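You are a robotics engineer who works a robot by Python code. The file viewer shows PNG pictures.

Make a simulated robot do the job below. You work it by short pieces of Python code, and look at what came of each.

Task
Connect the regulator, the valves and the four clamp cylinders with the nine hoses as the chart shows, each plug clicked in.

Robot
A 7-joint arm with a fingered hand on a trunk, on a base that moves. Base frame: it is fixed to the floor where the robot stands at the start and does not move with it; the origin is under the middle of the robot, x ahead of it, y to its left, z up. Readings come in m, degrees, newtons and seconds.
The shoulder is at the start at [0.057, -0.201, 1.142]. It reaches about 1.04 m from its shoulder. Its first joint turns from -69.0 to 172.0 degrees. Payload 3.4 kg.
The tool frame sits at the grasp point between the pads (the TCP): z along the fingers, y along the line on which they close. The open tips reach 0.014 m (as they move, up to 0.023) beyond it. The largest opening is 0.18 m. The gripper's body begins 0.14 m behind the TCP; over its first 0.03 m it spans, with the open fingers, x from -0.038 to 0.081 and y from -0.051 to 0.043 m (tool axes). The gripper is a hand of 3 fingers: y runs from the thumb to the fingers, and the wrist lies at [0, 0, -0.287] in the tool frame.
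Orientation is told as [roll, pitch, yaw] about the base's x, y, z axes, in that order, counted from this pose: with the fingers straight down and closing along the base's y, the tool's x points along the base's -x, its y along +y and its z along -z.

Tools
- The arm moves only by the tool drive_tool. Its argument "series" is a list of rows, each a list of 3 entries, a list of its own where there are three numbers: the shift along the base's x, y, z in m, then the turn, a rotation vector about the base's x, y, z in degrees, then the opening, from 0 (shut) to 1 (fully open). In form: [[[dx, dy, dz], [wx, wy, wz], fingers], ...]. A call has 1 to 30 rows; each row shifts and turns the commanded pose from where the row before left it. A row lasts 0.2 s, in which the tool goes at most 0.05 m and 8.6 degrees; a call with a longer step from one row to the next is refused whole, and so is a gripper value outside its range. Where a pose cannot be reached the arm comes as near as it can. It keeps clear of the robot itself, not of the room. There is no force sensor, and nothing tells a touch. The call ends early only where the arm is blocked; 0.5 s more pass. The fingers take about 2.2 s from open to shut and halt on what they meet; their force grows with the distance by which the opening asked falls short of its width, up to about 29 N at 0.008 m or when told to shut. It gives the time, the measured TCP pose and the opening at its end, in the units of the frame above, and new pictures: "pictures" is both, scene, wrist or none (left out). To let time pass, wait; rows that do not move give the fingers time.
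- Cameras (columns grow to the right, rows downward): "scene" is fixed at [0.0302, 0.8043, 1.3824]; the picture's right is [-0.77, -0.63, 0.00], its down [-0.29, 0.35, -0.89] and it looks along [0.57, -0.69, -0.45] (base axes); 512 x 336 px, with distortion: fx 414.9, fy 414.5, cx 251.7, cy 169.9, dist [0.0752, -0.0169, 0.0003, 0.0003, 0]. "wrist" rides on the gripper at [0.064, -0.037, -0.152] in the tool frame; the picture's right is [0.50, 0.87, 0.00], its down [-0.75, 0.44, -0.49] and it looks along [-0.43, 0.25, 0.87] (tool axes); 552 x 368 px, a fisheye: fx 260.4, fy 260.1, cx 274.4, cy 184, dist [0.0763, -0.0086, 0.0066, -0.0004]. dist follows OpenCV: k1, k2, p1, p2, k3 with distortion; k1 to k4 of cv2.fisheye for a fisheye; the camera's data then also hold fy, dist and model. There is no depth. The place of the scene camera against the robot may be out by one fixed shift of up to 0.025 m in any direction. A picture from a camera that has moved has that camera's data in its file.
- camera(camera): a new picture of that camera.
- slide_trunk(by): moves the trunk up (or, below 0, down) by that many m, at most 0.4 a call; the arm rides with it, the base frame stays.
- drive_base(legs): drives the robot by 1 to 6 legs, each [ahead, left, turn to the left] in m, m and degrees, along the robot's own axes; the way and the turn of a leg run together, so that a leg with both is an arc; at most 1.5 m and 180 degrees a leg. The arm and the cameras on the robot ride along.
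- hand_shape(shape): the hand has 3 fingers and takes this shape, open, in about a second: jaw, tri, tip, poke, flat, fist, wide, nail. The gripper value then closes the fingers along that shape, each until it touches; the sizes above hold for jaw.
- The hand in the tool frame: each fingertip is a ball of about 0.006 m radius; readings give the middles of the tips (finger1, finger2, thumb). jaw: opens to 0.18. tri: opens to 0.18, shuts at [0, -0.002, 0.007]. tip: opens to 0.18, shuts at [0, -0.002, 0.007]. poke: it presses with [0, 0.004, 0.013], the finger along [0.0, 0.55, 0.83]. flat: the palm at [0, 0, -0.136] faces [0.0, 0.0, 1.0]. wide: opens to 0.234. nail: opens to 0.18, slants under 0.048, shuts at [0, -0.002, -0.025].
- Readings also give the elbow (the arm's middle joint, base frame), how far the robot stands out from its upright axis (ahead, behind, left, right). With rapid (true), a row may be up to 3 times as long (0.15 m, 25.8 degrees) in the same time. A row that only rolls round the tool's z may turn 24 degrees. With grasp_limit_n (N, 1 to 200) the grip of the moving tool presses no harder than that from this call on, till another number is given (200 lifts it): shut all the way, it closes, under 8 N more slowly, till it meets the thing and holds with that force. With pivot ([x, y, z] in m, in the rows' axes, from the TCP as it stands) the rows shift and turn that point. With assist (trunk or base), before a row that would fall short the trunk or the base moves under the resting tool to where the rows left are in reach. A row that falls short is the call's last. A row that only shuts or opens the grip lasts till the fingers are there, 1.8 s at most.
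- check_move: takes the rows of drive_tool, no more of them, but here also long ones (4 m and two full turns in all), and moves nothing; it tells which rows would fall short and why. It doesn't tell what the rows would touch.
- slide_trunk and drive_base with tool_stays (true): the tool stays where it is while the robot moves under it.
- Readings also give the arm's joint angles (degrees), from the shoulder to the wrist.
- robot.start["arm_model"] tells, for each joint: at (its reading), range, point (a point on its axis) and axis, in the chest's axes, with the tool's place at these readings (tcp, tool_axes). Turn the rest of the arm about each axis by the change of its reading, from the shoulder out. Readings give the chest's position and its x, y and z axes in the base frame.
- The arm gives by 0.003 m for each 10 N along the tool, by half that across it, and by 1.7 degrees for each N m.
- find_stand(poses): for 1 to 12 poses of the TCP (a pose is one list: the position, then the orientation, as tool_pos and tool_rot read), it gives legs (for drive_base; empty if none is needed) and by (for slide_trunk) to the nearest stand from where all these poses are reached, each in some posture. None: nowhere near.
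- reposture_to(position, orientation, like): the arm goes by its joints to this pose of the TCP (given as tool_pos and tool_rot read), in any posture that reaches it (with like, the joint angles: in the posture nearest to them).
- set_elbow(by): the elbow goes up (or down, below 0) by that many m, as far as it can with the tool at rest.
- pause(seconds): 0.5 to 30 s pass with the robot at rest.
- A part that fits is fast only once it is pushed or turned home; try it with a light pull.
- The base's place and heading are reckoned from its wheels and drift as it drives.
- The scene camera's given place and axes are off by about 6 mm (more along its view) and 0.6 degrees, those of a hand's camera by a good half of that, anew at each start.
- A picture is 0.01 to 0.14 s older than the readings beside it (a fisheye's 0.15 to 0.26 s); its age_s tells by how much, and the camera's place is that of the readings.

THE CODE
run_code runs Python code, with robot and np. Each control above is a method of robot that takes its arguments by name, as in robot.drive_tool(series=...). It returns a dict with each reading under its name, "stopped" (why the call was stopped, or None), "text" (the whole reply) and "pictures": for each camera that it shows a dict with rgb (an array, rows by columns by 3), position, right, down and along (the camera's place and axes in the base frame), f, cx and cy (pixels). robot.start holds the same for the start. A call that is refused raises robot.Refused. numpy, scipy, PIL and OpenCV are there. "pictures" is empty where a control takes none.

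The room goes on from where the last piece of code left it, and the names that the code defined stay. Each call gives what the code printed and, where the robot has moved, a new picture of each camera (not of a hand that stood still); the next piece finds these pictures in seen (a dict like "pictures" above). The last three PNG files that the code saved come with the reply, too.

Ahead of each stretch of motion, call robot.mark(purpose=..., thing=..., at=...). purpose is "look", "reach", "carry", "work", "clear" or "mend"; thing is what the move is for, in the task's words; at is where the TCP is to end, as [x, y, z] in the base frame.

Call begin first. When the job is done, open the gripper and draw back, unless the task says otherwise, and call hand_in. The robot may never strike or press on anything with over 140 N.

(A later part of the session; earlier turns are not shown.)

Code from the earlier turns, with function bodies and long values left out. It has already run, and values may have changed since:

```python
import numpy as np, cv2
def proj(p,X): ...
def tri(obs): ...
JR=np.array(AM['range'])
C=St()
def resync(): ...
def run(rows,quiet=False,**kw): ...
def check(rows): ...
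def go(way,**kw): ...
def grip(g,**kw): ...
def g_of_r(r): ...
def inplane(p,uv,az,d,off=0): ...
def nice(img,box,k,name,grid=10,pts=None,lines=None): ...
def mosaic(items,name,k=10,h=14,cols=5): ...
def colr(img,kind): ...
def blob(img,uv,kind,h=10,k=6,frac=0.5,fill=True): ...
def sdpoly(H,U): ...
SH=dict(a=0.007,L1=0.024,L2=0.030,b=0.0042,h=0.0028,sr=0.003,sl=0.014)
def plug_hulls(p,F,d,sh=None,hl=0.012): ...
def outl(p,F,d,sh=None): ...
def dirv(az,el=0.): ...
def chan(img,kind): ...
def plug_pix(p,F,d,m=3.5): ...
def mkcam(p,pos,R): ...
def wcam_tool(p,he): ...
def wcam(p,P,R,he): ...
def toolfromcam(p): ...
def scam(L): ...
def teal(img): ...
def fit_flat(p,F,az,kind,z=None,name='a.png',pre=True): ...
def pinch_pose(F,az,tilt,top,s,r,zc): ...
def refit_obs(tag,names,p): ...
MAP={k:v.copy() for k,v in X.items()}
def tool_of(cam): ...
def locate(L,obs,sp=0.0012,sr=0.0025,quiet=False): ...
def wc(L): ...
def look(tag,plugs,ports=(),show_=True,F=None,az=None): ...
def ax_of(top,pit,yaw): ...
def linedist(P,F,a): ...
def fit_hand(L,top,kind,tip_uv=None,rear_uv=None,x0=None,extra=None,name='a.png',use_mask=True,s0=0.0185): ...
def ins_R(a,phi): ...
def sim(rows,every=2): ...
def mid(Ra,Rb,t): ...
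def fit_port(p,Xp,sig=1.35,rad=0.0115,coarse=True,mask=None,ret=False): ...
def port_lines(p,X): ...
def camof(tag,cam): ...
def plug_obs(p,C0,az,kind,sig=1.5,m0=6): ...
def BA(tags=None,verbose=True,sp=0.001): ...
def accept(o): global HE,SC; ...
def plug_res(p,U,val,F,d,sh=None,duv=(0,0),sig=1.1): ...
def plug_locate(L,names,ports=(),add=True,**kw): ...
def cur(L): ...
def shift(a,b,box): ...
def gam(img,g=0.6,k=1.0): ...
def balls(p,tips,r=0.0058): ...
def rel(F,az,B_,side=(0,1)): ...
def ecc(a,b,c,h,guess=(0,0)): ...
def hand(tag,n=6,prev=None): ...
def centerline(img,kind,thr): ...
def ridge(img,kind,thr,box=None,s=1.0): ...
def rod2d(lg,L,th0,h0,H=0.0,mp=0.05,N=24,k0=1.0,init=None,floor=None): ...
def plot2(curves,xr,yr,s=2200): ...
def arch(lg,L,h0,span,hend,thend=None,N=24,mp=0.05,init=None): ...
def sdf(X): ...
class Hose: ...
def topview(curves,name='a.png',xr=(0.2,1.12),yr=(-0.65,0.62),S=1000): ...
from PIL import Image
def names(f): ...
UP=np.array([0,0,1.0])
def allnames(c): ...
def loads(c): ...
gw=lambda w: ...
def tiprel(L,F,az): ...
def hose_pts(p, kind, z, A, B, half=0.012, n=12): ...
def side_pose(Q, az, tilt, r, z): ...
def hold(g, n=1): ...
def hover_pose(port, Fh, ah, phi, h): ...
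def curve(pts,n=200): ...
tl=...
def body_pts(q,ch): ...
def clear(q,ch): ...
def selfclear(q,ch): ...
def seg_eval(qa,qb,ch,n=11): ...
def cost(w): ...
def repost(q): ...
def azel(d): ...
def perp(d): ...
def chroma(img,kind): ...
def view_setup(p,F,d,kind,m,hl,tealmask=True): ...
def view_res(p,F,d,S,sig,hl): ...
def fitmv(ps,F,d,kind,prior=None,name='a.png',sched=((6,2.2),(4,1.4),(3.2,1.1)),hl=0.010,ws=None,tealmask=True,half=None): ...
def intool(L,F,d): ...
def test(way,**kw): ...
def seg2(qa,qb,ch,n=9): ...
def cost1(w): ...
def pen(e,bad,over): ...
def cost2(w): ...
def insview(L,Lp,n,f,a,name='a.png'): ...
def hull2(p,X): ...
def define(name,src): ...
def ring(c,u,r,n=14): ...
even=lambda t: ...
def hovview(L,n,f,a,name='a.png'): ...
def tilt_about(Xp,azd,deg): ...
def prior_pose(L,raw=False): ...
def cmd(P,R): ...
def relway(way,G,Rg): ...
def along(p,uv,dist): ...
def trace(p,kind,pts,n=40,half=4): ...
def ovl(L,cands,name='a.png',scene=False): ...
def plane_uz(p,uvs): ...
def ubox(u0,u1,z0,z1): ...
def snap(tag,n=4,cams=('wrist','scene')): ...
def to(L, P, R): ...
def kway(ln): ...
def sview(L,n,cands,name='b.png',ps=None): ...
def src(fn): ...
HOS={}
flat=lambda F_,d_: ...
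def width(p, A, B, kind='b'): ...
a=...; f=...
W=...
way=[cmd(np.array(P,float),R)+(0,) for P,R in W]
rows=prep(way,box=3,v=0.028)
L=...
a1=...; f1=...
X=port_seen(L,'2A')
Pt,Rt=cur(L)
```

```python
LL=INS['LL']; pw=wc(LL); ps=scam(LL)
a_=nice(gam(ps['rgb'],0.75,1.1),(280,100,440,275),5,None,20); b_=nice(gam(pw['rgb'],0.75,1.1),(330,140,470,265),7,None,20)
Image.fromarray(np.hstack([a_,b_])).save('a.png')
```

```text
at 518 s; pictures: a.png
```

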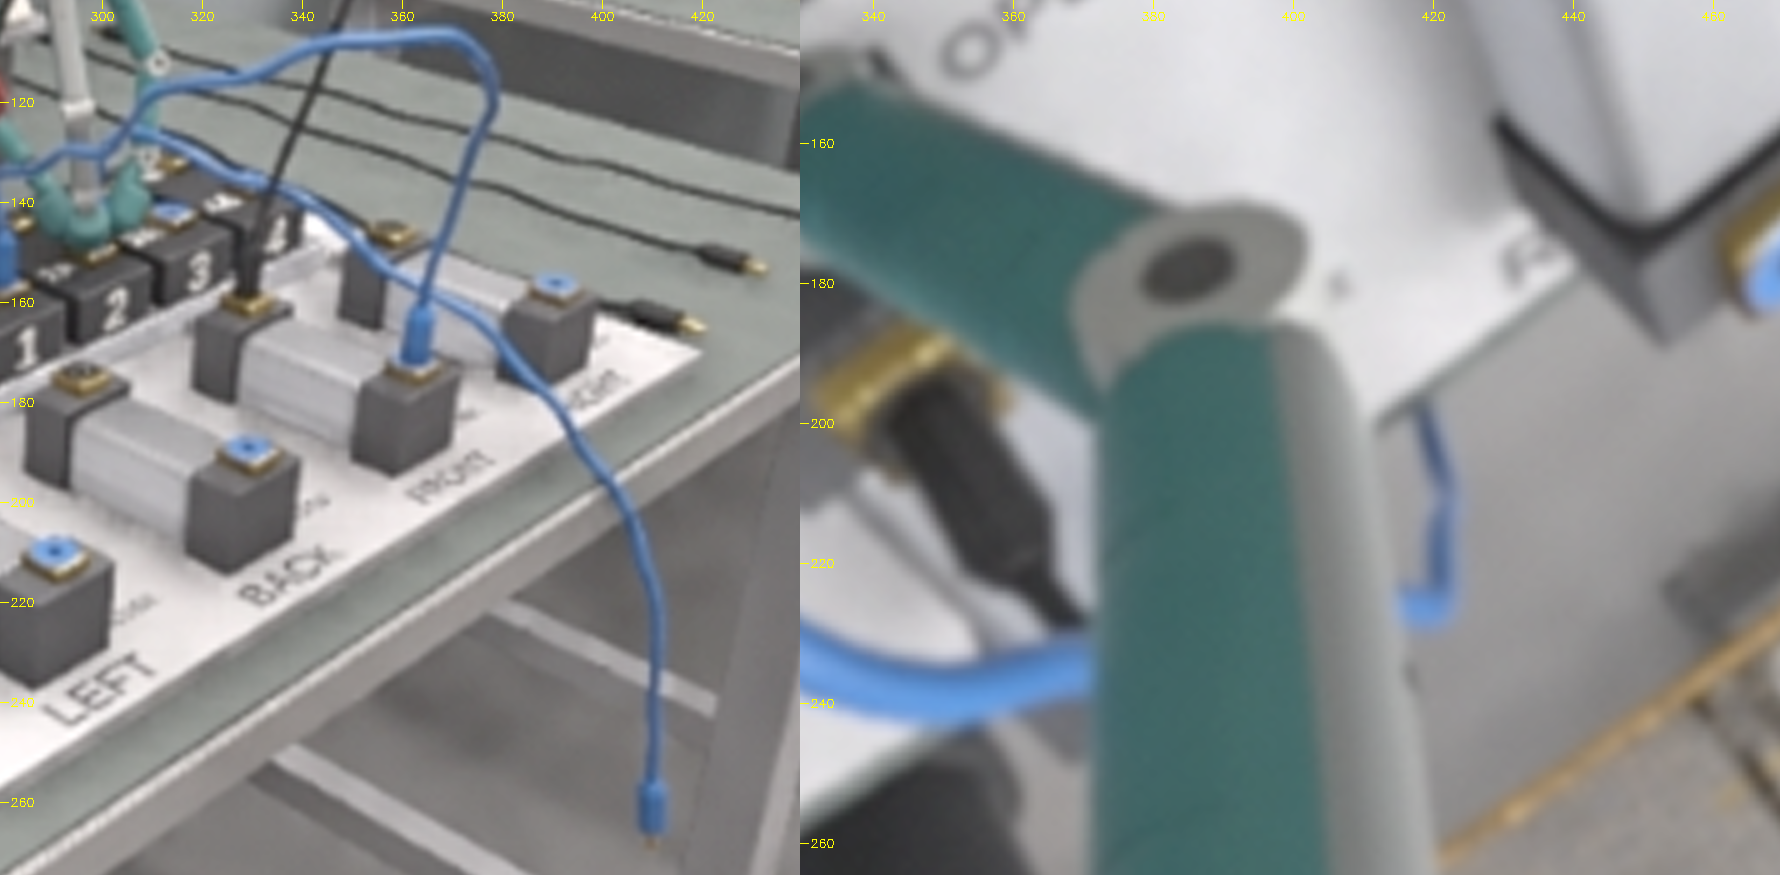

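```python
sB=[(300,130),(305,125),(315,128),(323,133),(337,137),(346,144),(357,154),(375,163),(385,174),(394,186),(404,199),(410,217),(411,235),(410,256)]
M=match3(pw,[(300,207),(320,228),(345,238),(368,237),(416,226),(422,222),(422,210),(418,197)],ps,sB); print(M.round(3))
def ony(p,uv,y):
    c=p['position']; r=np.array(along(p,uv,1.0))-c; return c+r*(y-c[1])/r[1]
for y in (-0.13,-0.15,-0.17): print(y,[ony(ps,u,y).round(3).tolist() for u in ((385,174),(394,186),(404,199),(410,217),(411,235),(410,256),(410,266))])
```

```text
[[ 0.584 -0.075  0.968  0.048]
 [ 0.574 -0.077  0.981  0.062]
 [ 0.551 -0.079  0.98   0.042]
 [ 0.521 -0.083  0.97   0.049]
 [ 0.404 -0.104  0.924  0.027]
 [ 0.375 -0.111  0.91   0.025]
 [ 0.347 -0.119  0.881  0.045]
 [ 0.438 -0.126  0.918  0.022]]
-0.13 [[0.362, -0.13, 0.885], [0.335, -0.13, 0.86], [0.305, -0.13, 0.834], [0.283, -0.13, 0.79], [0.272, -0.13, 0.74], [0.264, -0.13, 0.677], [0.259, -0.13, 0.647]]
-0.15 [[0.37, -0.15, 0.875], [0.342, -0.15, 0.849], [0.311, -0.15, 0.822], [0.288, -0.15, 0.777], [0.277, -0.15, 0.726], [0.269, -0.15, 0.662], [0.263, -0.15, 0.631]]
-0.17 [[0.377, -0.17, 0.864], [0.348, -0.17, 0.838], [0.317, -0.17, 0.811], [0.294, -0.17, 0.765], [0.282, -0.17, 0.713], [0.274, -0.17, 0.647], [0.268, -0.17, 0.616]]
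at 518 s; pictures: none, as the robot has not moved
```

```python
HOS['B']=np.vstack([MAP['2A']+UP*0.03,M[:6,:3],[0.335,-0.125,0.862],[0.305,-0.128,0.835],[0.283,-0.13,0.79],[0.272,-0.132,0.74],[0.264,-0.134,0.677]])
letgo('b'); g=g_of_r(0.022)
Pt,Rt=uncmd(C.cp,C.cR)
way=[cmd(np.array(P),R)+(g,) for P,R in [(Pt+UP*0.012,Rt),(Pt+UP*0.065+[0.004,-0.002,0],Rt),([0.595,-0.12,1.02],thR(368,190,10))]]
rows=prep(way,box=2,v=0.028); run(rows)
way=[cmd(np.array(P),R)+(g,) for P,R in [([0.565,-0.215,1.04],thR(345)),([0.47,-0.245,1.03],thR(290)),([0.36,-0.225,1.0],thR(240)),([0.26,-0.17,0.92],thR(203,180,3)),([0.23,-0.137,0.82],thR(188,5,4)),([0.238,-0.134,0.755],thR(186,5,9))]]
rows=prep(way,box=3,v=0.042); testrows(rows,4)
```

```text
t 519.1 stopped None pos [0.5872, -0.0758, 0.9318] rot [13.9, -2.4, 101.4] w 0.0331 | err mm [-3.  -1.9  0.4] deg [ 0.04 -0.02 -0.15]
   q [70.5, 32.7, -82.3, 68.2, 83.3, -92.8, -156.7] elbow [0.3136, -0.1915, 1.2815] tip r [22.4 21.5 22.1] z [8.2 7.3 7.8]
7 every row is in reach
fingertips at the last pose, as now bent (base frame): [[0.582, -0.148, 1.012], [0.577, -0.11, 1.012], [0.612, -0.124, 1.007]]
hose  [13 12  8  6 11 16 13  9]
solid [ 8 13 31 55 74 86 94 96]
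body  [-44 -40 -28 -13  -6  -4   2   5]
t 520.9 stopped None pos [0.5926, -0.129, 1.0179] rot [9.8, 0.3, 98.5] w 0.0335 | err mm [-1.6 -3.8 -0.9] deg [ 0.07 -0.19  0.38]
   q [76.2, 41.6, -80.3, 78.5, 83.8, -97.2, -152.1] elbow [0.2951, -0.2428, 1.325] tip r [22.2 22.7 22.1] z [6.5 6.7 7.8]
28 every row is in reach
fingertips at the last pose, as now bent (base frame): [[0.245, -0.121, 0.747], [0.249, -0.16, 0.747], [0.214, -0.143, 0.742]]
hose  [  9   6  -2  -3  11  22  27  29  32  37  44  50  56  60  65  73  83  96 108  98  89  83  74  58  46  35  27  22  20]
solid [ 96  98 101 108 114 118 118 117 116 116 116 114 111 106 101  97  92  85  74  59  51  54  54  41  29  24  26  26  26]
body  [  5   6  11  21  40  56  63  65  67  70  76  81  85  90  94  99 105 112 118 125 134 124 117 115 117 104  84  70  66]
4 [ 0.57 -0.2   1.03] [  74.   55.  -77.   89.   82.  -92. -136.] e 0.1 0.0 dq 7 clear 0.097
8 [ 0.52 -0.24  1.03] [  71.   66.  -76.  101.   82.  -88. -103.] e 0.1 0.0 dq 9 clear 0.099
12 [ 0.46 -0.25  1.03] [ 67.  75. -76. 112.  81. -85. -69.] e 0.1 0.0 dq 9 clear 0.094
16 [ 0.39 -0.24  1.01] [ 63.  83. -78. 124.  79. -80. -31.] e 0.1 0.0 dq 9 clear 0.075
20 [ 0.31 -0.2   0.96] [ 56.  88. -84. 136.  69. -73.  10.] e 0.1 0.0 dq 11 clear 0.045
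24 [ 0.24 -0.15  0.85] [ 41.  84. -96. 137.  39. -59.  55.] e 0.1 0.0 dq 12 clear 0.018
28 [ 0.24 -0.14  0.75] [ 29.  75. -99. 124.  14. -48.  77.] e 0.0 0.0 dq 1 clear 0.008
at 521 s; pictures: scene, wrist
```

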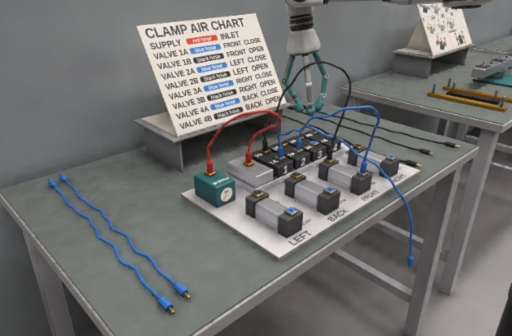

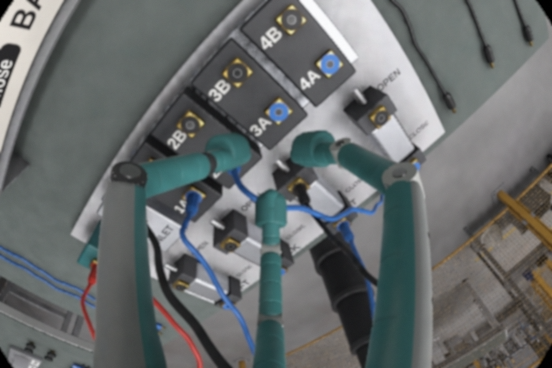

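```python
way[0]=cmd(np.array([0.58,-0.22,1.035]),thR(350))+(g,); way[1]=cmd(np.array([0.48,-0.25,1.03]),thR(293))+(g,)
rows=prep(way,box=3,v=0.042)
robot.mark(purpose='reach',thing="blue hose's free plug",at=way[-1][0].round(3).tolist())
run(rows); L=still('b2b'); pw=wc(L); ps2=scam2(L)
a_=nice(gam(pw['rgb'],0.8,1.1),(245,100,325,180),9,None,10); b_=nice(gam(ps2['rgb'],0.8,1.1),(392,240,428,276),20,None,5)
Image.fromarray(np.hstack([a_,b_])).save('a.png')
```

```text
28 every row is in reach
fingertips at the last pose, as now bent (base frame): [[0.245, -0.121, 0.747], [0.249, -0.16, 0.747], [0.215, -0.143, 0.742]]
hose  [  9   5  -6   8  26  36  37  38  41  45  51  56  60  63  67  74  84  96 109  98  90  83  74  59  46  35  27  22  20]
solid [ 96  98 101 107 112 114 114 113 112 113 115 113 110 105 101  96  91  85  75  60  51  54  54  41  29  24  26  26  26]
body  [  5   7  14  31  51  65  67  69  71  74  79  83  87  90  94  99 105 112 118 125 134 124 117 115 117 104  84  70  66]
t 527.9 stopped None pos [0.2348, -0.1399, 0.7527] rot [8.8, 0.0, -83.9] w 0.0335 | err mm [-2.4 -0.2 -1.1] deg [0.13 0.21 0.03]
   q [28.3, 75.0, -99.1, 123.3, 14.3, -48.0, 76.6] elbow [0.0446, -0.3742, 1.2795] tip r [22.2 22.7 22.1] z [6.5 6.7 7.8]
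cap shift [-1.74 -1.53] rms 0.25
at 528 s; pictures: scene, wrist, a.png
```

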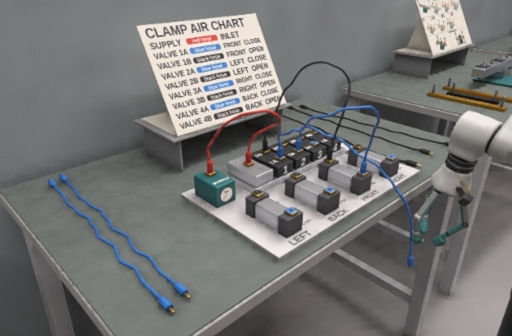

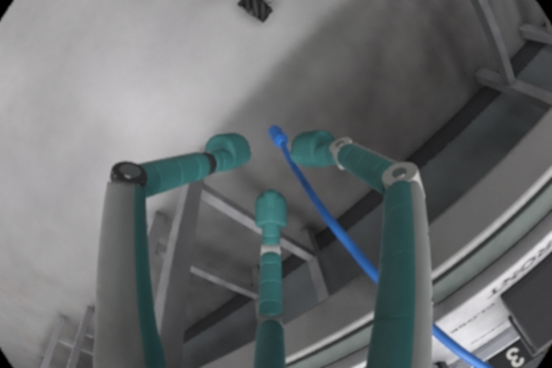

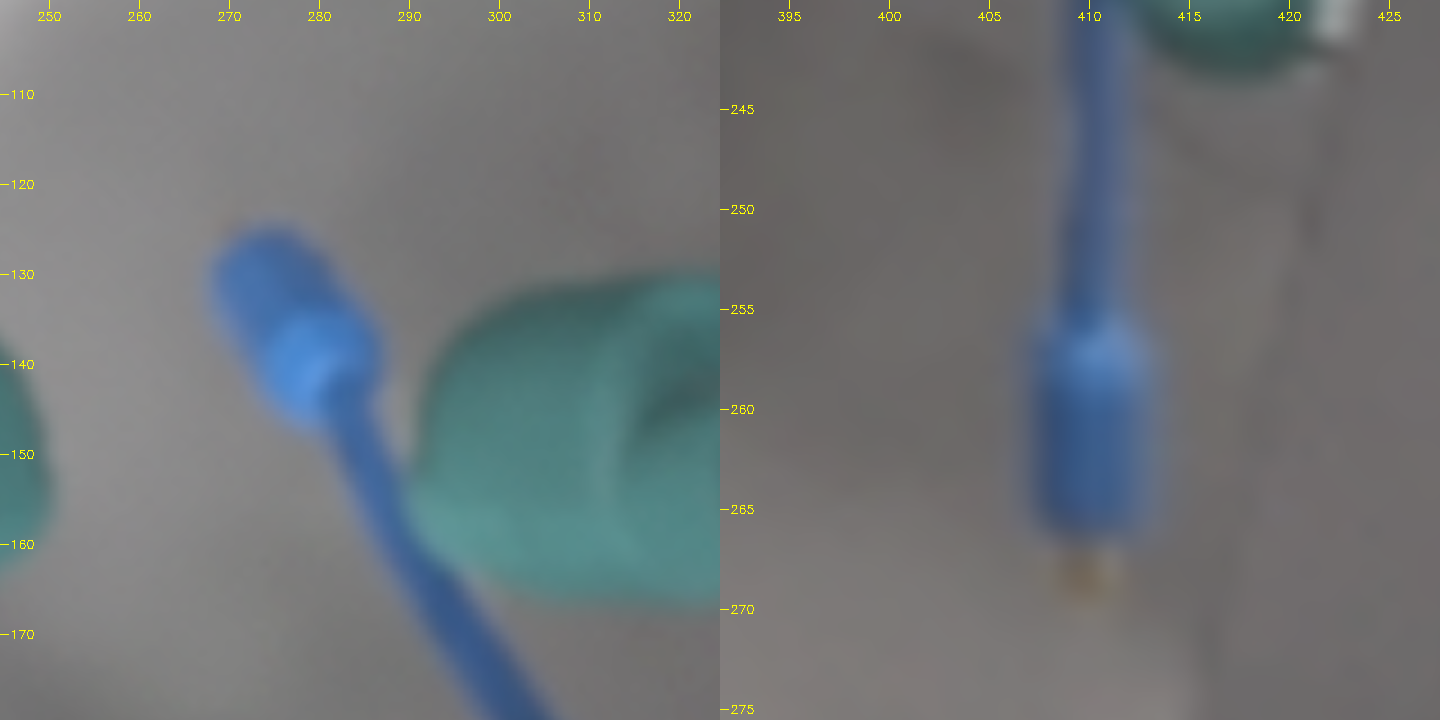

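```python
F0=tri([(pw,(273.5,130.5)),(ps2,(410,266))])[0]; Rr=tri([(pw,(281.5,142.5)),(ps2,(410.2,256))])[0]; print(F0,Rr)
F,d=fit2([pw,ps2],F0,F0-Rr,'b',off=[0.02,0.5],ws=[1,0.6],sched=((5,2.0),(4,1.4),(2.8,0.95)),name='b.png')
M2=match3(pw,[(290,160),(305,184),(330,220),(355,252),(375,277)],ps2,sB); print(M2.round(3))
HOS['B']=np.vstack([HOS['B'][:8],M2[::-1,:3],F-d*0.03])
Rg=frame_top(dirv(3,-78),dirv(183))
L2,F2,d2=reach(L,F,d,Rg,allh(),'b',s=0.0155,what="blue hose's free plug")
```

```text
[ 0.25694676 -0.13613967  0.64031831] [ 0.26044715 -0.13403015  0.67241735]
F [ 0.2568 -0.1344  0.6485] az,el [-168.9  -79.8] sd [0.7 0.5 1.8] [1.3 2.2] rad/off [0.08 0.   0.   0.03 0.4  0.46] cost 12
[[ 0.264 -0.134  0.706  0.049]
 [ 0.269 -0.133  0.742  0.117]
 [ 0.277 -0.131  0.781  0.033]
 [ 0.288 -0.13   0.806  0.107]
 [ 0.296 -0.129  0.823  0.078]]
6 True every row is in reach
fingertips at the last pose, as now bent (base frame): [[0.269, -0.122, 0.664] hose/table clear [ 9 22] [13 36]
t 529.5 stopped None pos [0.258, -0.1402, 0.6688] rot [11.7, 0.4, -86.9] w 0.0305 | err mm [-1.7 -0.4 -1.4] deg [0.5  0.5  0.03]
   q [24.6, 65.2, -99.2, 106.4, 6.6, -40.1, 85.5] elbow [0.0633, -0.3467, 1.2207] tip r [22.2 22.3 22.1] z [6.5 6.9 7.8]
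cap shift [-1.1 -1.2] rms 0.24
F [ 0.2573 -0.1355  0.6475] az,el [-173.1  -79.9] sd [0.5 0.5 1. ] [0.9 1.2] rad/off [ 0.06 -0.    0.    0.02 -0.03  0.3 ] cost 13
in tool: s 14.1 off [-0.3 -1.2] alpha 21.9 dir -93
at 530 s; pictures: scene, wrist, b.png, a.png
```

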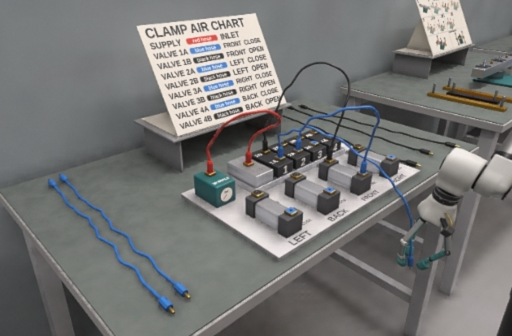

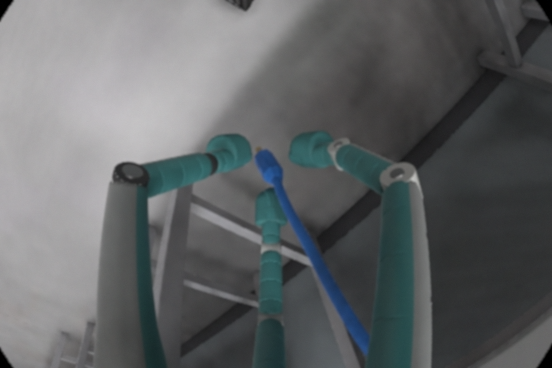

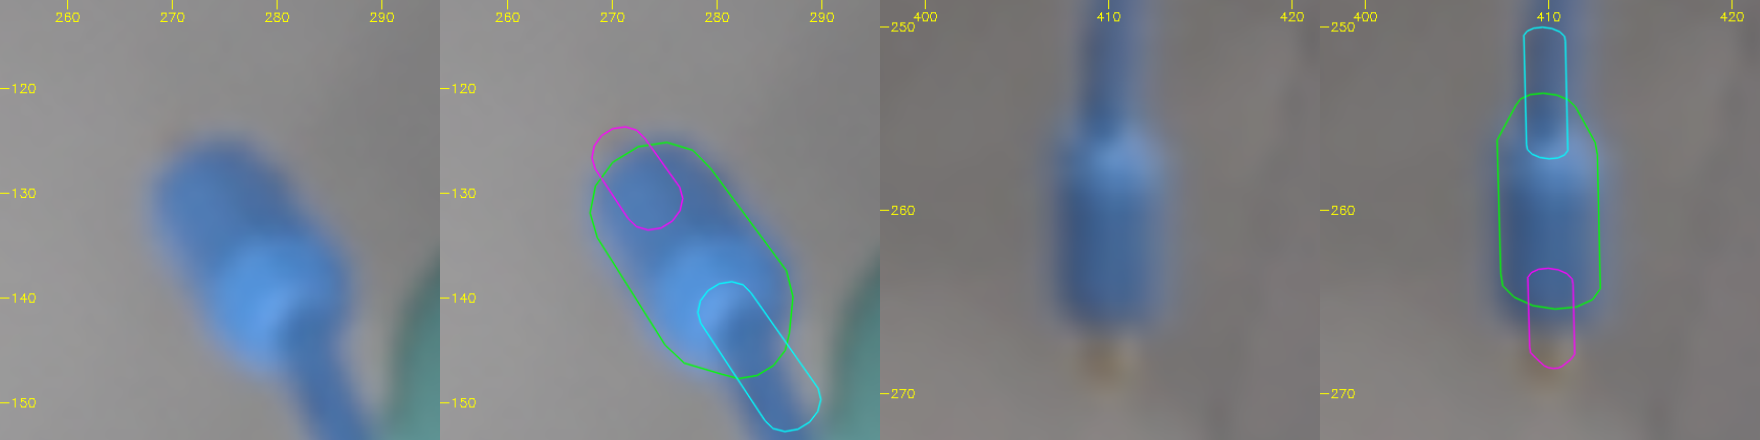

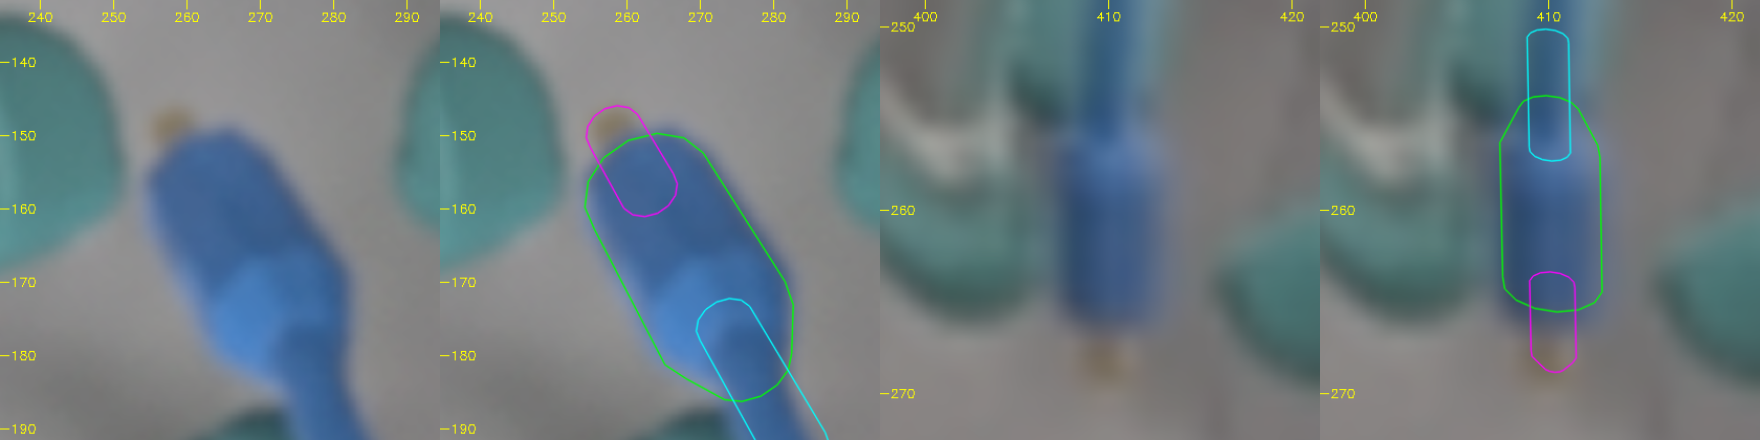

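```python
L3=light(pit=18)
```

```text
t 531.1 stopped None pos [0.2581, -0.14, 0.669] rot [11.8, 0.4, -86.9] w 0.0125 | err mm [-1.6 -0.2 -1.2] deg [0.51 0.4  0.03]
   q [24.6, 65.2, -99.2, 106.4, 6.6, -40.2, 85.5] elbow [0.0633, -0.3467, 1.2207] tip r [11.5 12.5 12.2] z [6.7 7.2 7. ]
tips r [11.5 12.5 12.2] az off [1. 1. 3.]
at 531 s; pictures: scene, wrist, a.png
```

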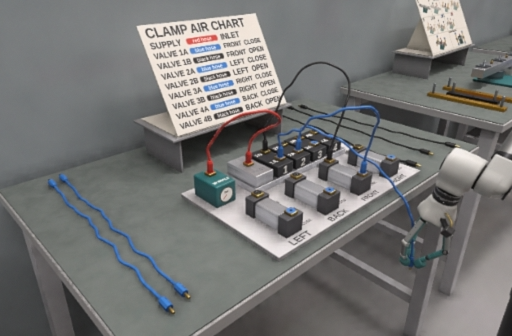

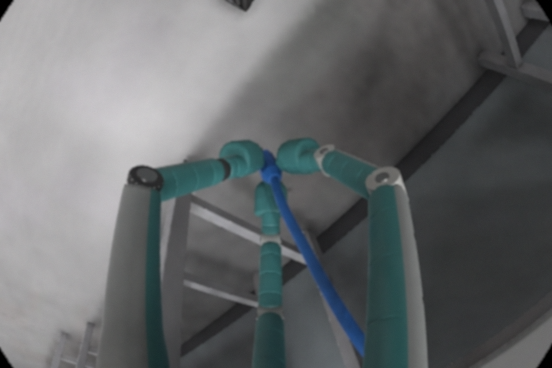

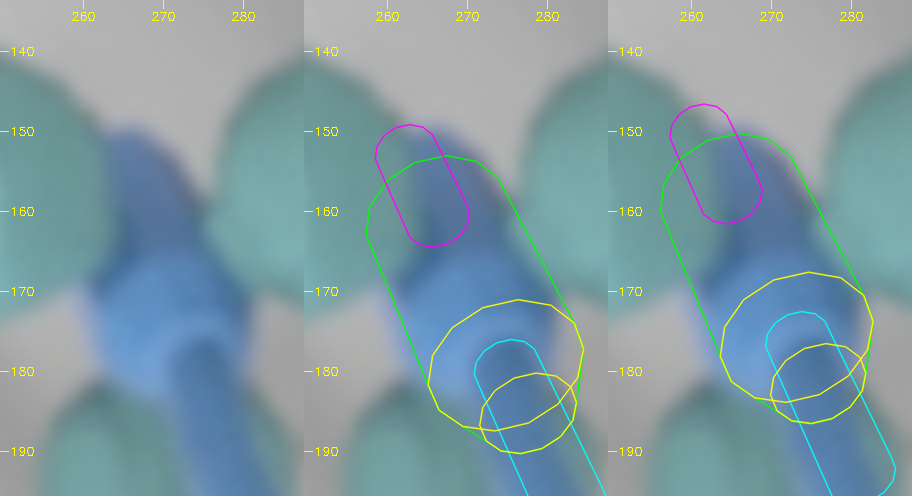

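```python
run(hold(0,2),grasp_limit_n=14); print(spiral())
L4=snap('firm',n=4); ovl2(L4,[fa2(L4,15,14,0),fa2(L4,17,14,0)],k=12,g=0.65,box=(252,138,292,192))
f,a=fa2(L4,15.5,14,0)
W1=[([0.245,-0.137,0.76],thR(185,5,8)),([0.248,-0.15,0.88],thR(188)),([0.29,-0.19,1.0],thR(192,180,6)),([0.38,-0.215,1.13],thR(196,180,3)),([0.47,-0.17,1.245],insR(a,192))]
W2=[([0.495,-0.05,1.265],insR(a,170)),([0.475,0.08,1.22],insR(a,142)),([0.44,0.175,1.10],insR(a,125)),hov('LC',f,a,121)]
way=[cmd(np.array(P,float),R)+(0,) for P,R in W1+W2]; rows=prep(way,box=3,v=0.045,skip=('B',)); testrows(rows,3)
```

```text
t 532.0 stopped None pos [0.2581, -0.1401, 0.6689] rot [11.8, 0.4, -86.9] w 0.0139 | err mm [-1.6 -0.3 -1.3] deg [0.51 0.4  0.03]
   q [24.6, 65.2, -99.2, 106.4, 6.6, -40.2, 85.5] elbow [0.0633, -0.3467, 1.2207] tip r [10.  12.5  9.9] z [5.3 7.2 5.8]
tips r [10.  12.5  9.9] az off [-0.  1.  1.]
31 every row is in reach
fingertips at the last pose, as now bent (base frame): [[0.437, 0.187, 0.965], [0.42, 0.176, 0.964], [0.422, 0.195, 0.961]]
hose  [181 177 167 154 140 128 116 105  99 104 116 131 122 113 108 106 107 111 119 128 143 153 142 132 120 101  93  89  88  88  93  96]
solid [ 38  35  29  20  21  25  39  59  83  96 115 142 175 210 244 276 305 327 338 341 338 328 314 293 268 235 198 160 119  83  62  55]
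body  [143 142 138 132 124 116 110 111 121 137 145 149 158 169 185 204 221 233 240 246 253 257 248 237 223 205 184 162 140 126 120 119]
3 [ 0.25 -0.14  0.73] [  30.   72. -100.  119.   16.  -47.   78.] e 0.1 0.0 dq 7 clear -0.005
6 [ 0.25 -0.16  0.86] [ 43.  84. -94. 137.  43. -61.  58.] e 0.1 0.0 dq 11 clear 0.018
9 [ 0.29 -0.19  0.98] [ 57.  88. -81. 139.  74. -78.  40.] e 0.1 0.0 dq 9 clear 0.079
12 [ 0.35 -0.21  1.09] [ 69.  85. -70. 131.  90. -93.  31.] e 0.1 0.0 dq 5 clear 0.158
15 [ 0.43 -0.2   1.19] [ 78.  79. -63. 126.  94. -98.  33.] e 0.0 0.0 dq 3 clear 0.258
18 [ 0.48 -0.12  1.25] [  85.   66.  -62.  126.   90. -103.   57.] e 0.1 0.0 dq 12 clear 0.321
21 [0.49 0.   1.24] [  87.   47.  -68.  127.   87. -110.   98.] e 0.1 0.0 dq 14 clear 0.312
24 [0.46 0.1  1.18] [  84.   32.  -75.  125.   83. -113.  132.] e 0.0 0.0 dq 10 clear 0.250
27 [0.44 0.17 1.08] [  76.   22.  -84.  121.   72. -110.  151.] e 0.0 0.0 dq 4 clear 0.143
30 [0.43 0.19 0.98] [  69.   20.  -92.  116.   62. -103.  154.] e 0.0 0.0 dq 2 clear 0.045
31 [0.43 0.19 0.97] [  68.   19.  -93.  115.   61. -103.  154.] e 0.0 0.0 dq 1 clear 0.038
at 532 s; pictures: scene, wrist, a.png
```

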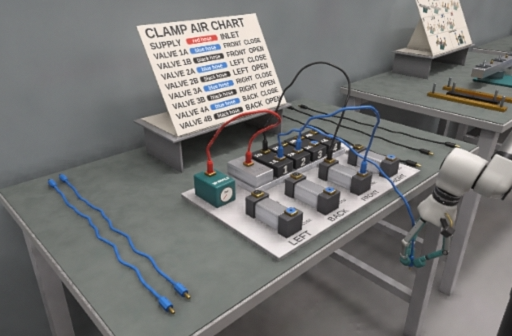

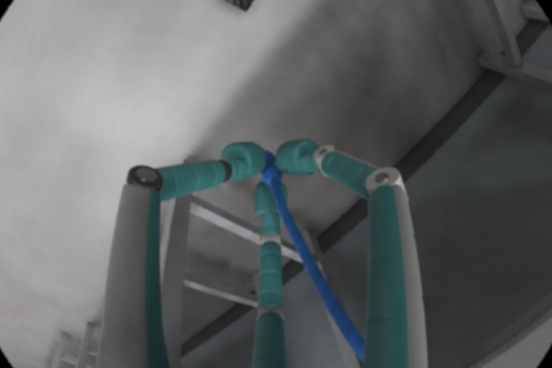

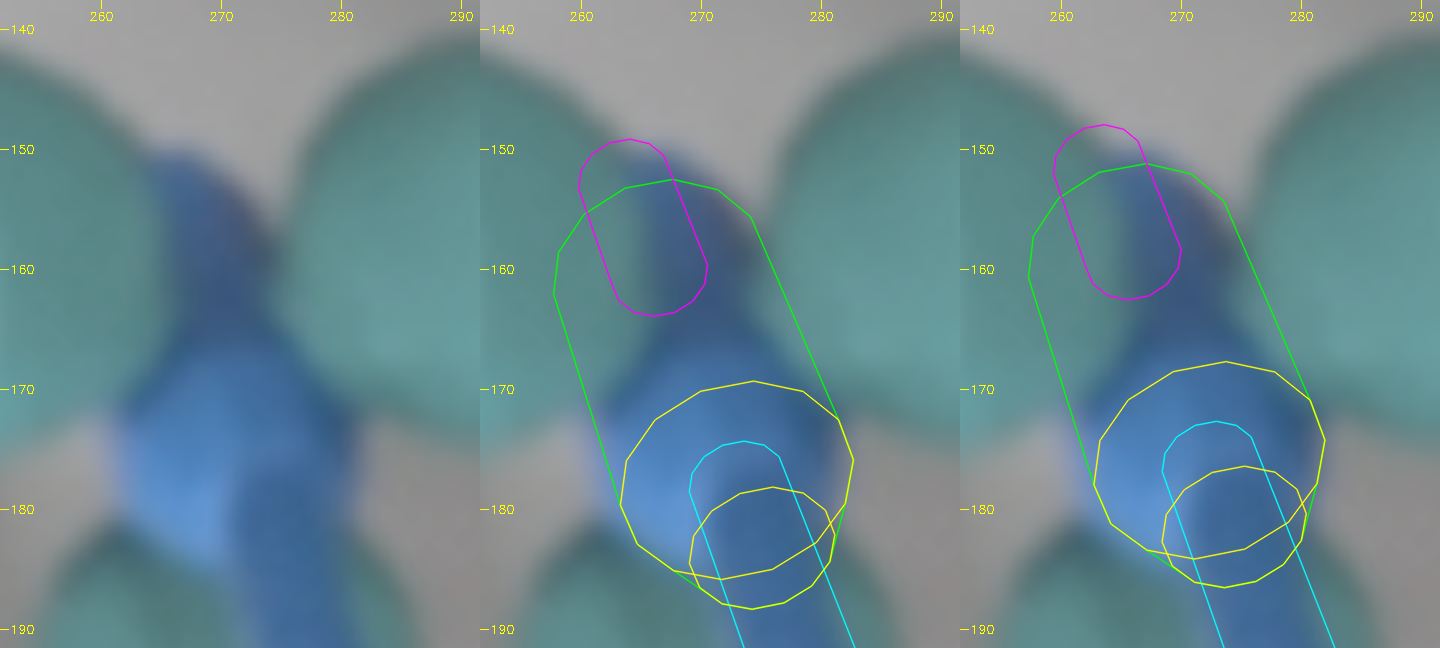

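```python
ps2=scam2(L4); pw=wc(L4)
f,a=edgefit(L4,edges=[(266,150.5),(271,153),(274.3,157.5),(281,173),(261.6,175),(263,180),(268,184.5)],end=(274.5,180.3),x0=(17,14,0))
Pt,Rt=cur(L4); im=gam(ps2['rgb'],0.8,1.1); box=(396,248,424,276); H=cap_hulls(ps2,Pt,Rt,0.011,tips=L4['tips'])
Image.fromarray(np.hstack([nice(im,box,24,None,5),nice(im,box,24,None,5,lines=outl(ps2,Pt+Rt@f,Rt@a)+[(np.vstack([h,h[:1]]),(255,128,0)) for h in H[0::3]])])).save('b.png')
ovl2(L4,[(f,a)],k=12,g=0.65,box=(252,138,292,192)); print(JR)
```

```text
cap shift [-0.54  0.19] rms 0.31
s 17.7 pitch 15.0 yaw -1.1 off [-0.1 -0.2] f [-1.9 -3.8 23.4] res [-0.1 -0.4 -0.1  0.1  0.2  0.5 -0.2  0.3 -0.4 -0.2  0.6  1.2 -0.6  0.7]
[[ -66.  170.]
 [ -23.  147.]
 [-147.  147.]
 [   2.  144.]
 [-164.  164.]
 [-115.  115.]
 [-172.  172.]]
at 532 s; pictures: b.png, a.png
```

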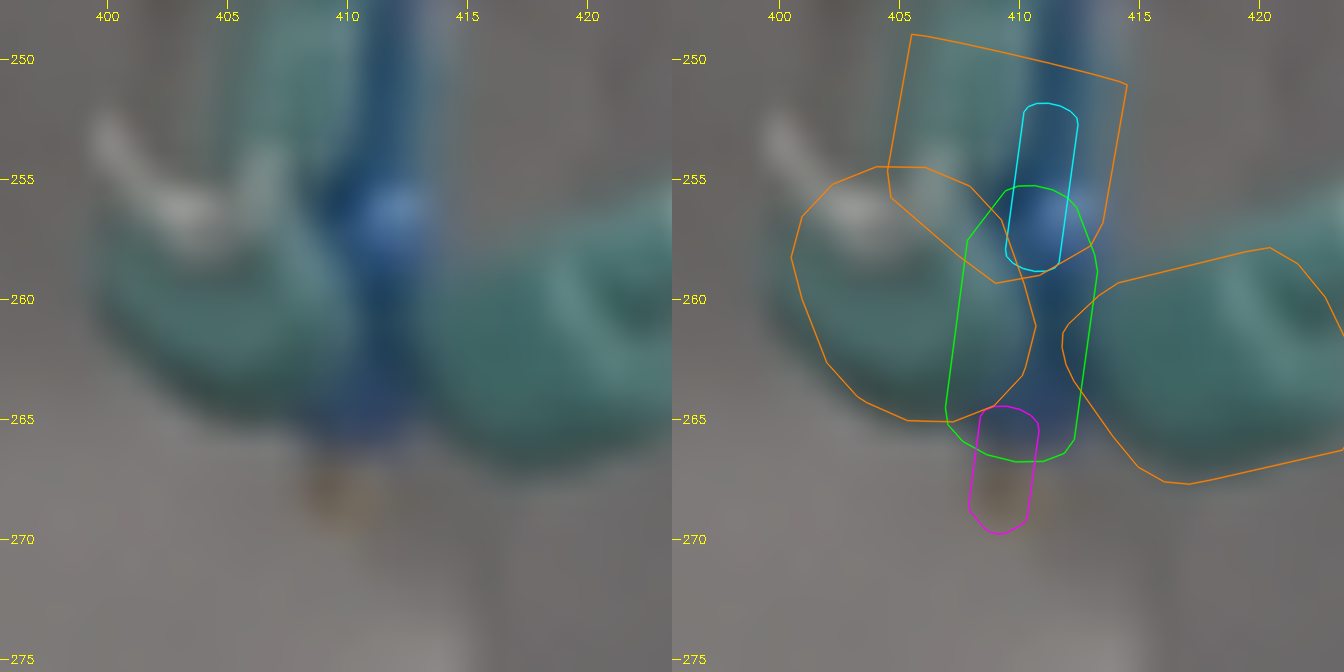

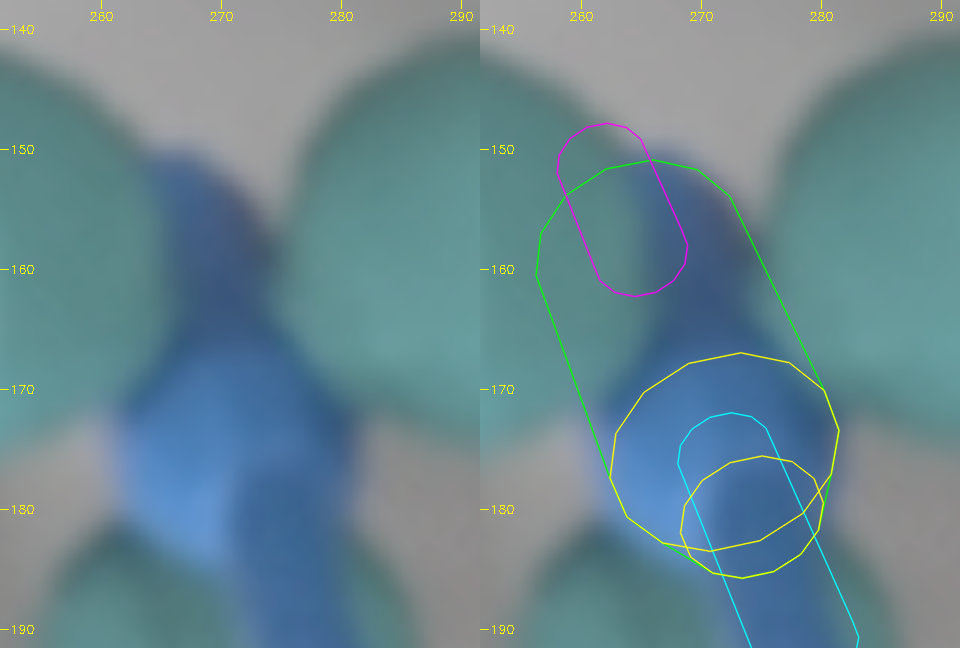

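```python
W1=[([0.243,-0.137,0.76],thR(185,5,8)),([0.246,-0.15,0.88],thR(188)),([0.29,-0.19,1.0],thR(192,180,6)),([0.38,-0.215,1.13],thR(196,180,3)),([0.47,-0.17,1.24],tl(insR(a,192),0,3))]
W2=[([0.495,-0.05,1.26],tl(insR(a,170),0,4)),([0.475,0.08,1.21],tl(insR(a,145),20,6)),([0.44,0.175,1.09],tl(insR(a,128),20,3)),hov('LC',f,a,124)]
if carry([W1+W2],"blue hose's second plug to LEFT CLOSE",box=3,v=0.047):
    L=snap('hovLC',n=3); aloc(L); print(spiral()); hovview(L,'LC',f,a); ovl2(L,[(f,a)],name='b.png',k=12,g=0.65,box=(252,138,292,192))
```

```text
t 538.5 stopped None pos [0.4259, 0.1867, 0.9735] rot [14.7, 1.4, -145.6] w 0.0136 | err mm [-2.2 -2.5  0.6] deg [ 0.43 -0.08  0.03]
   q [75.2, 20.7, -100.4, 119.3, 62.8, -96.8, 156.7] elbow [0.351, -0.116, 1.295] tip r [ 8.4 12.6  8.3] z [6.  6.8 4.8]
29 tips r [ 8.4 12.6  8.3] az off [12. -3. -1.]
located [0.4292 0.1927 0.9746] vs prior [ 0.8 -0.6  1.2] {'LC': 0.5, 'LO': 0.1, 'BC': 0.7}
tips r [ 8.4 12.6  8.3] az off [12. -3. -1.]
at 539 s; pictures: scene, wrist, a.png, b.png
```

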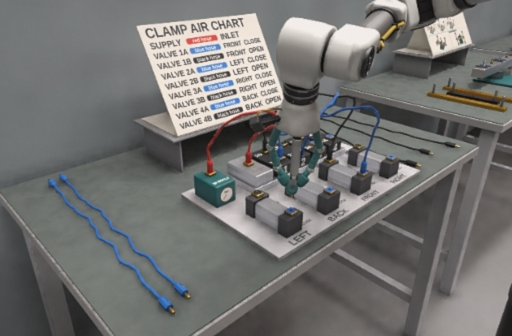

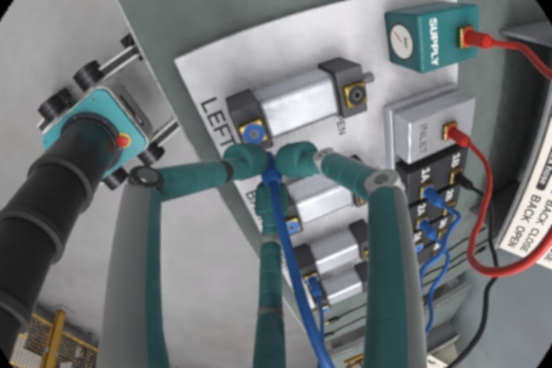

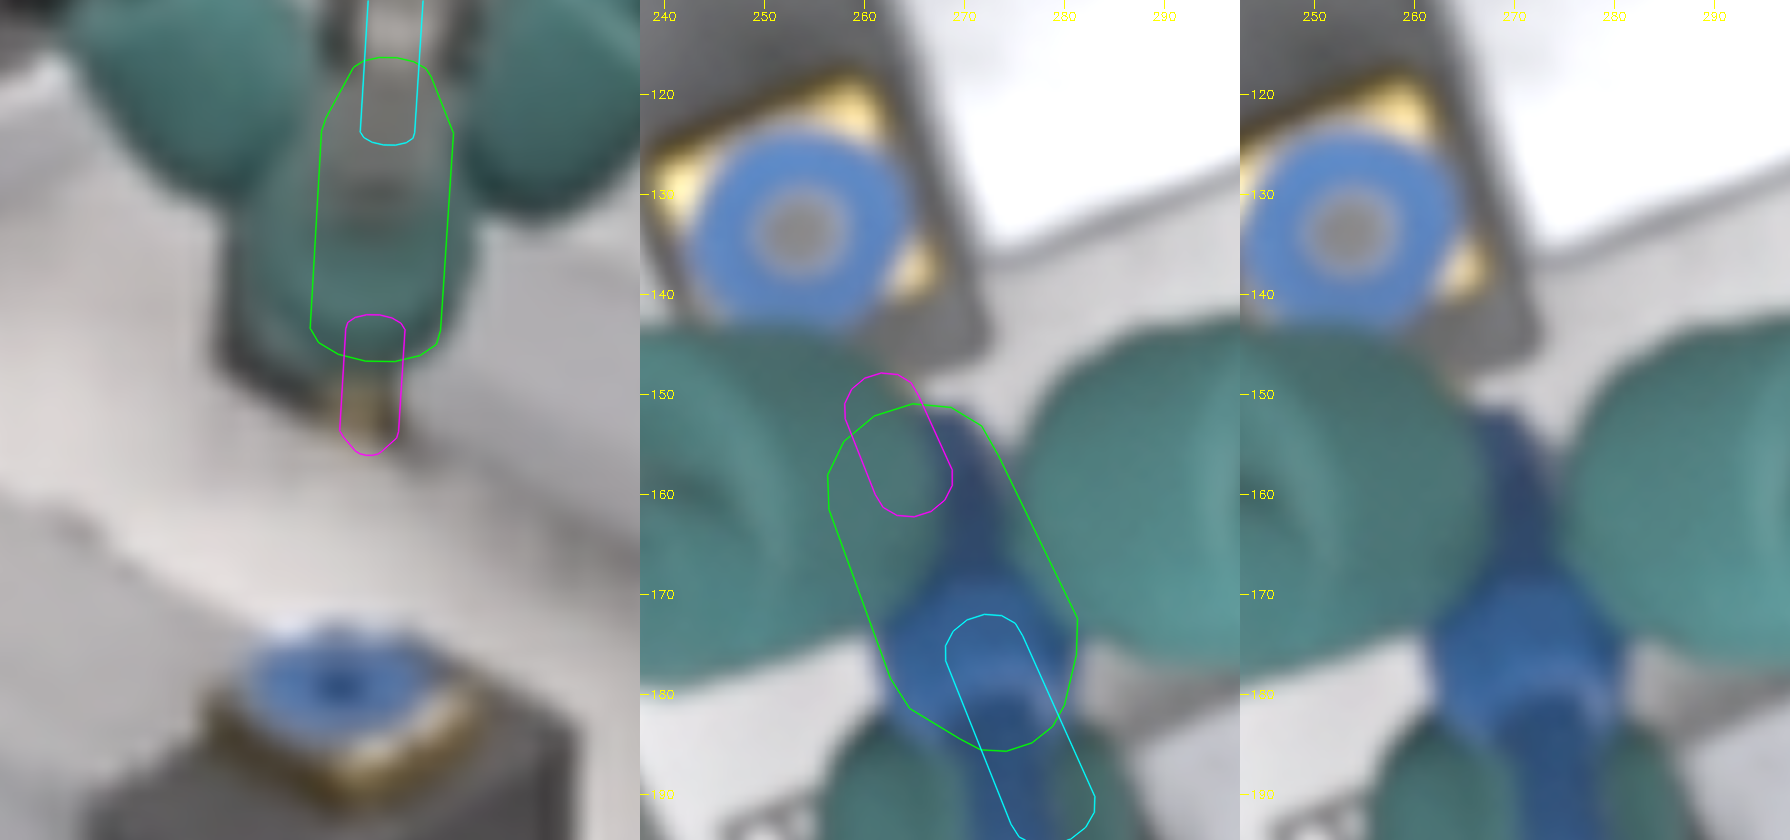

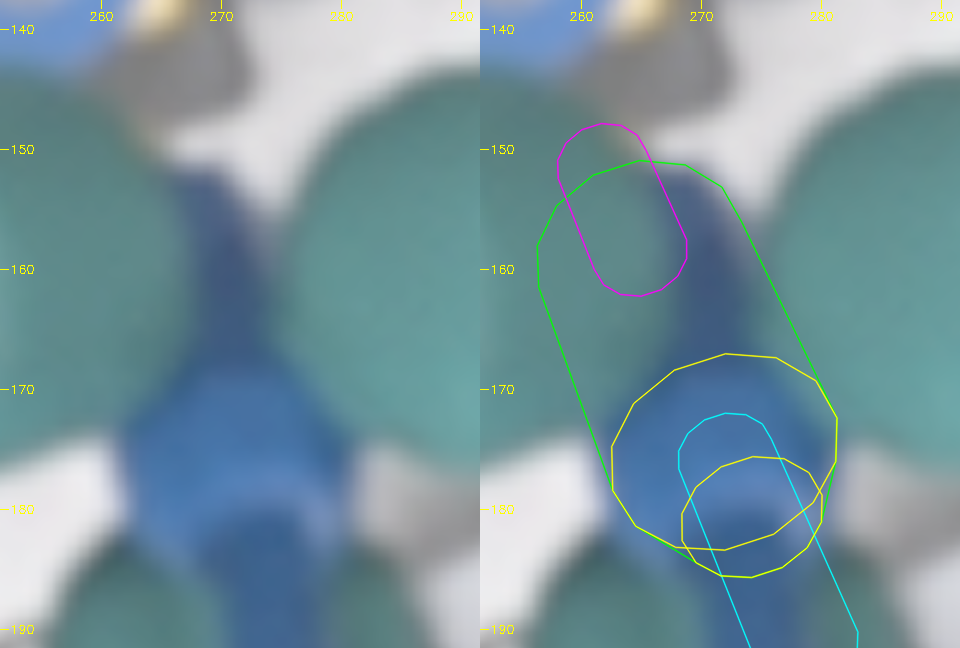

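```python
f1,a1=edgefit(L,edges=[(269.6,152.2),(272.8,158),(280.8,176),(261.6,176),(263,183)],end=(273.6,183.2),x0=(16,14,0))
ovl2(L,[(f1,a1)],k=12,g=0.65,box=(252,138,292,192)); sview(L,'LC',[(f1,a1)])
X=port_seen(L,'LC'); print(X-MAP['LC']); Pt,Rt=cur(L); print(Pt+Rt@(f1+a1*SH['sl'])-X,azel(Rt@a1)); ps=scam(L); print(proj(ps,MAP['LC']),proj(ps,Pt+Rt@(f1+a1*SH['sl'])))
```

```text
s 17.8 pitch 17.3 yaw 1.9 off [-0.2 -0.3] f [-2.1 -4.3 22.9] res [-0.3 -0.4  0.2  0.2  0.6  0.5 -0.9  0.2 -1.3  1.   0.3  0.1]
[-0.00045446  0.0001066   0.        ]
[ 0.00016479 -0.00066782  0.02885182] (np.float64(70.84072727803715), np.float64(-85.8683721894866))
[[290.73499552 210.02756477]] [[291.65529594 198.01109513]]
at 539 s; pictures: a.png, b.png
```

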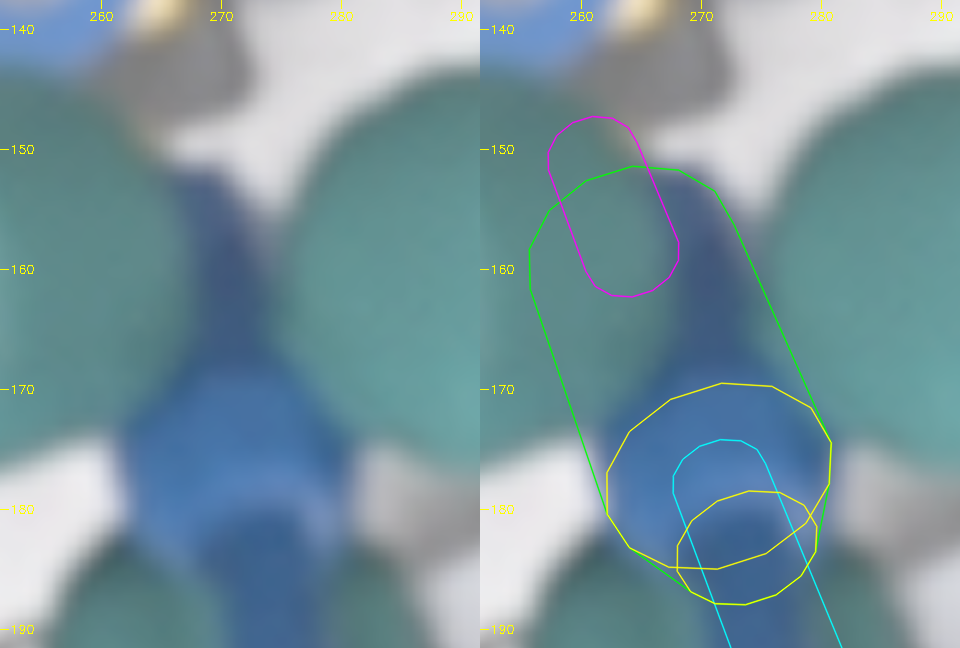

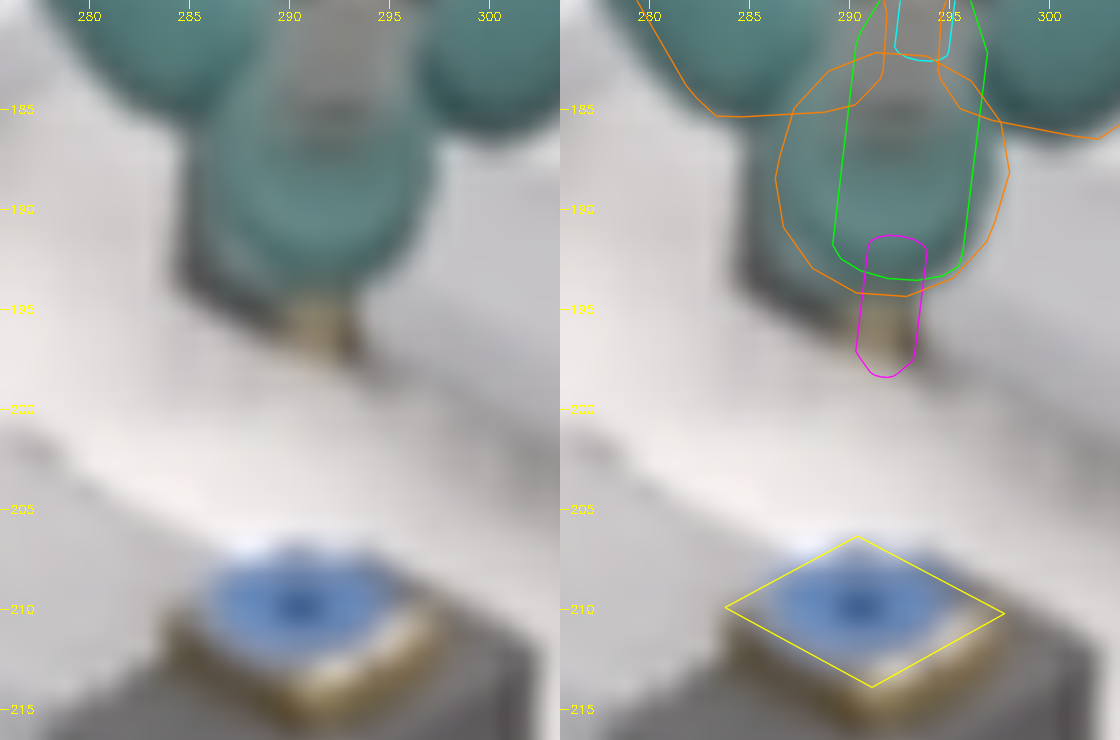

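```python
f1,a1=edgefit(L,edges=[(269.6,152.2),(272.8,158),(280.8,176),(261.6,176),(263,183)],end=(273.6,183.2),stip=(291.5,197.7),x0=(16,14,0))
enter(L,'LC',f1,a1,X,"blue hose plug into LEFT CLOSE")
```

```text
s 17.7 pitch 17.2 yaw 2.0 off [-0.1 -0.3] f [-2.1 -4.2 22.8] res [-0.2 -0.5  0.2  0.2  0.6  0.4 -1.   0.1 -1.3  1.   0.3  0.1  0.2  0.3]
t 540.3 stopped None pos [0.4264, 0.1906, 0.9482] rot [16.9, -2.1, -145.6] w 0.0129 | err mm [-2.4 -1.8 -0.6] deg [0.44 0.08 0.03]
   q [73.6, 17.0, -102.3, 114.0, 63.2, -97.8, 155.5] elbow [0.3511, -0.0953, 1.2847] tip r [10.3 11.7  8.3] z [6.7 7.  4.8]
located [0.428  0.1969 0.9488] vs prior [ 0.1  0.1 -0.6] {'LO': 0.8, 'BC': 1.8}
above: tip rel port [-2.   1.2  3.3] lean 0.3
t 541.9 stopped None pos [0.4285, 0.1917, 0.9418] rot [17.1, -1.7, -145.6] w 0.0135 | err mm [-2.3  0.6  4.3] deg [ 0.5  -0.37  0.04]
   q [73.1, 16.8, -102.5, 113.0, 62.4, -97.4, 155.1] elbow [0.3475, -0.0913, 1.2787] tip r [10.3 13.6  9. ] z [5.5 5.9 4.6]
tips r [10.3 13.6  9. ] az off [12. -9.  3.] | err change [0.1 2.3 4.9]
located [0.4321 0.195  0.9421] vs prior [ 1.8 -3.  -1.4] {'LO': 0.5, 'BC': 1.4}
tip rel port [ 2.3 -0.8 -3.4]
at 542 s; pictures: scene, wrist, a.png, b.png
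```

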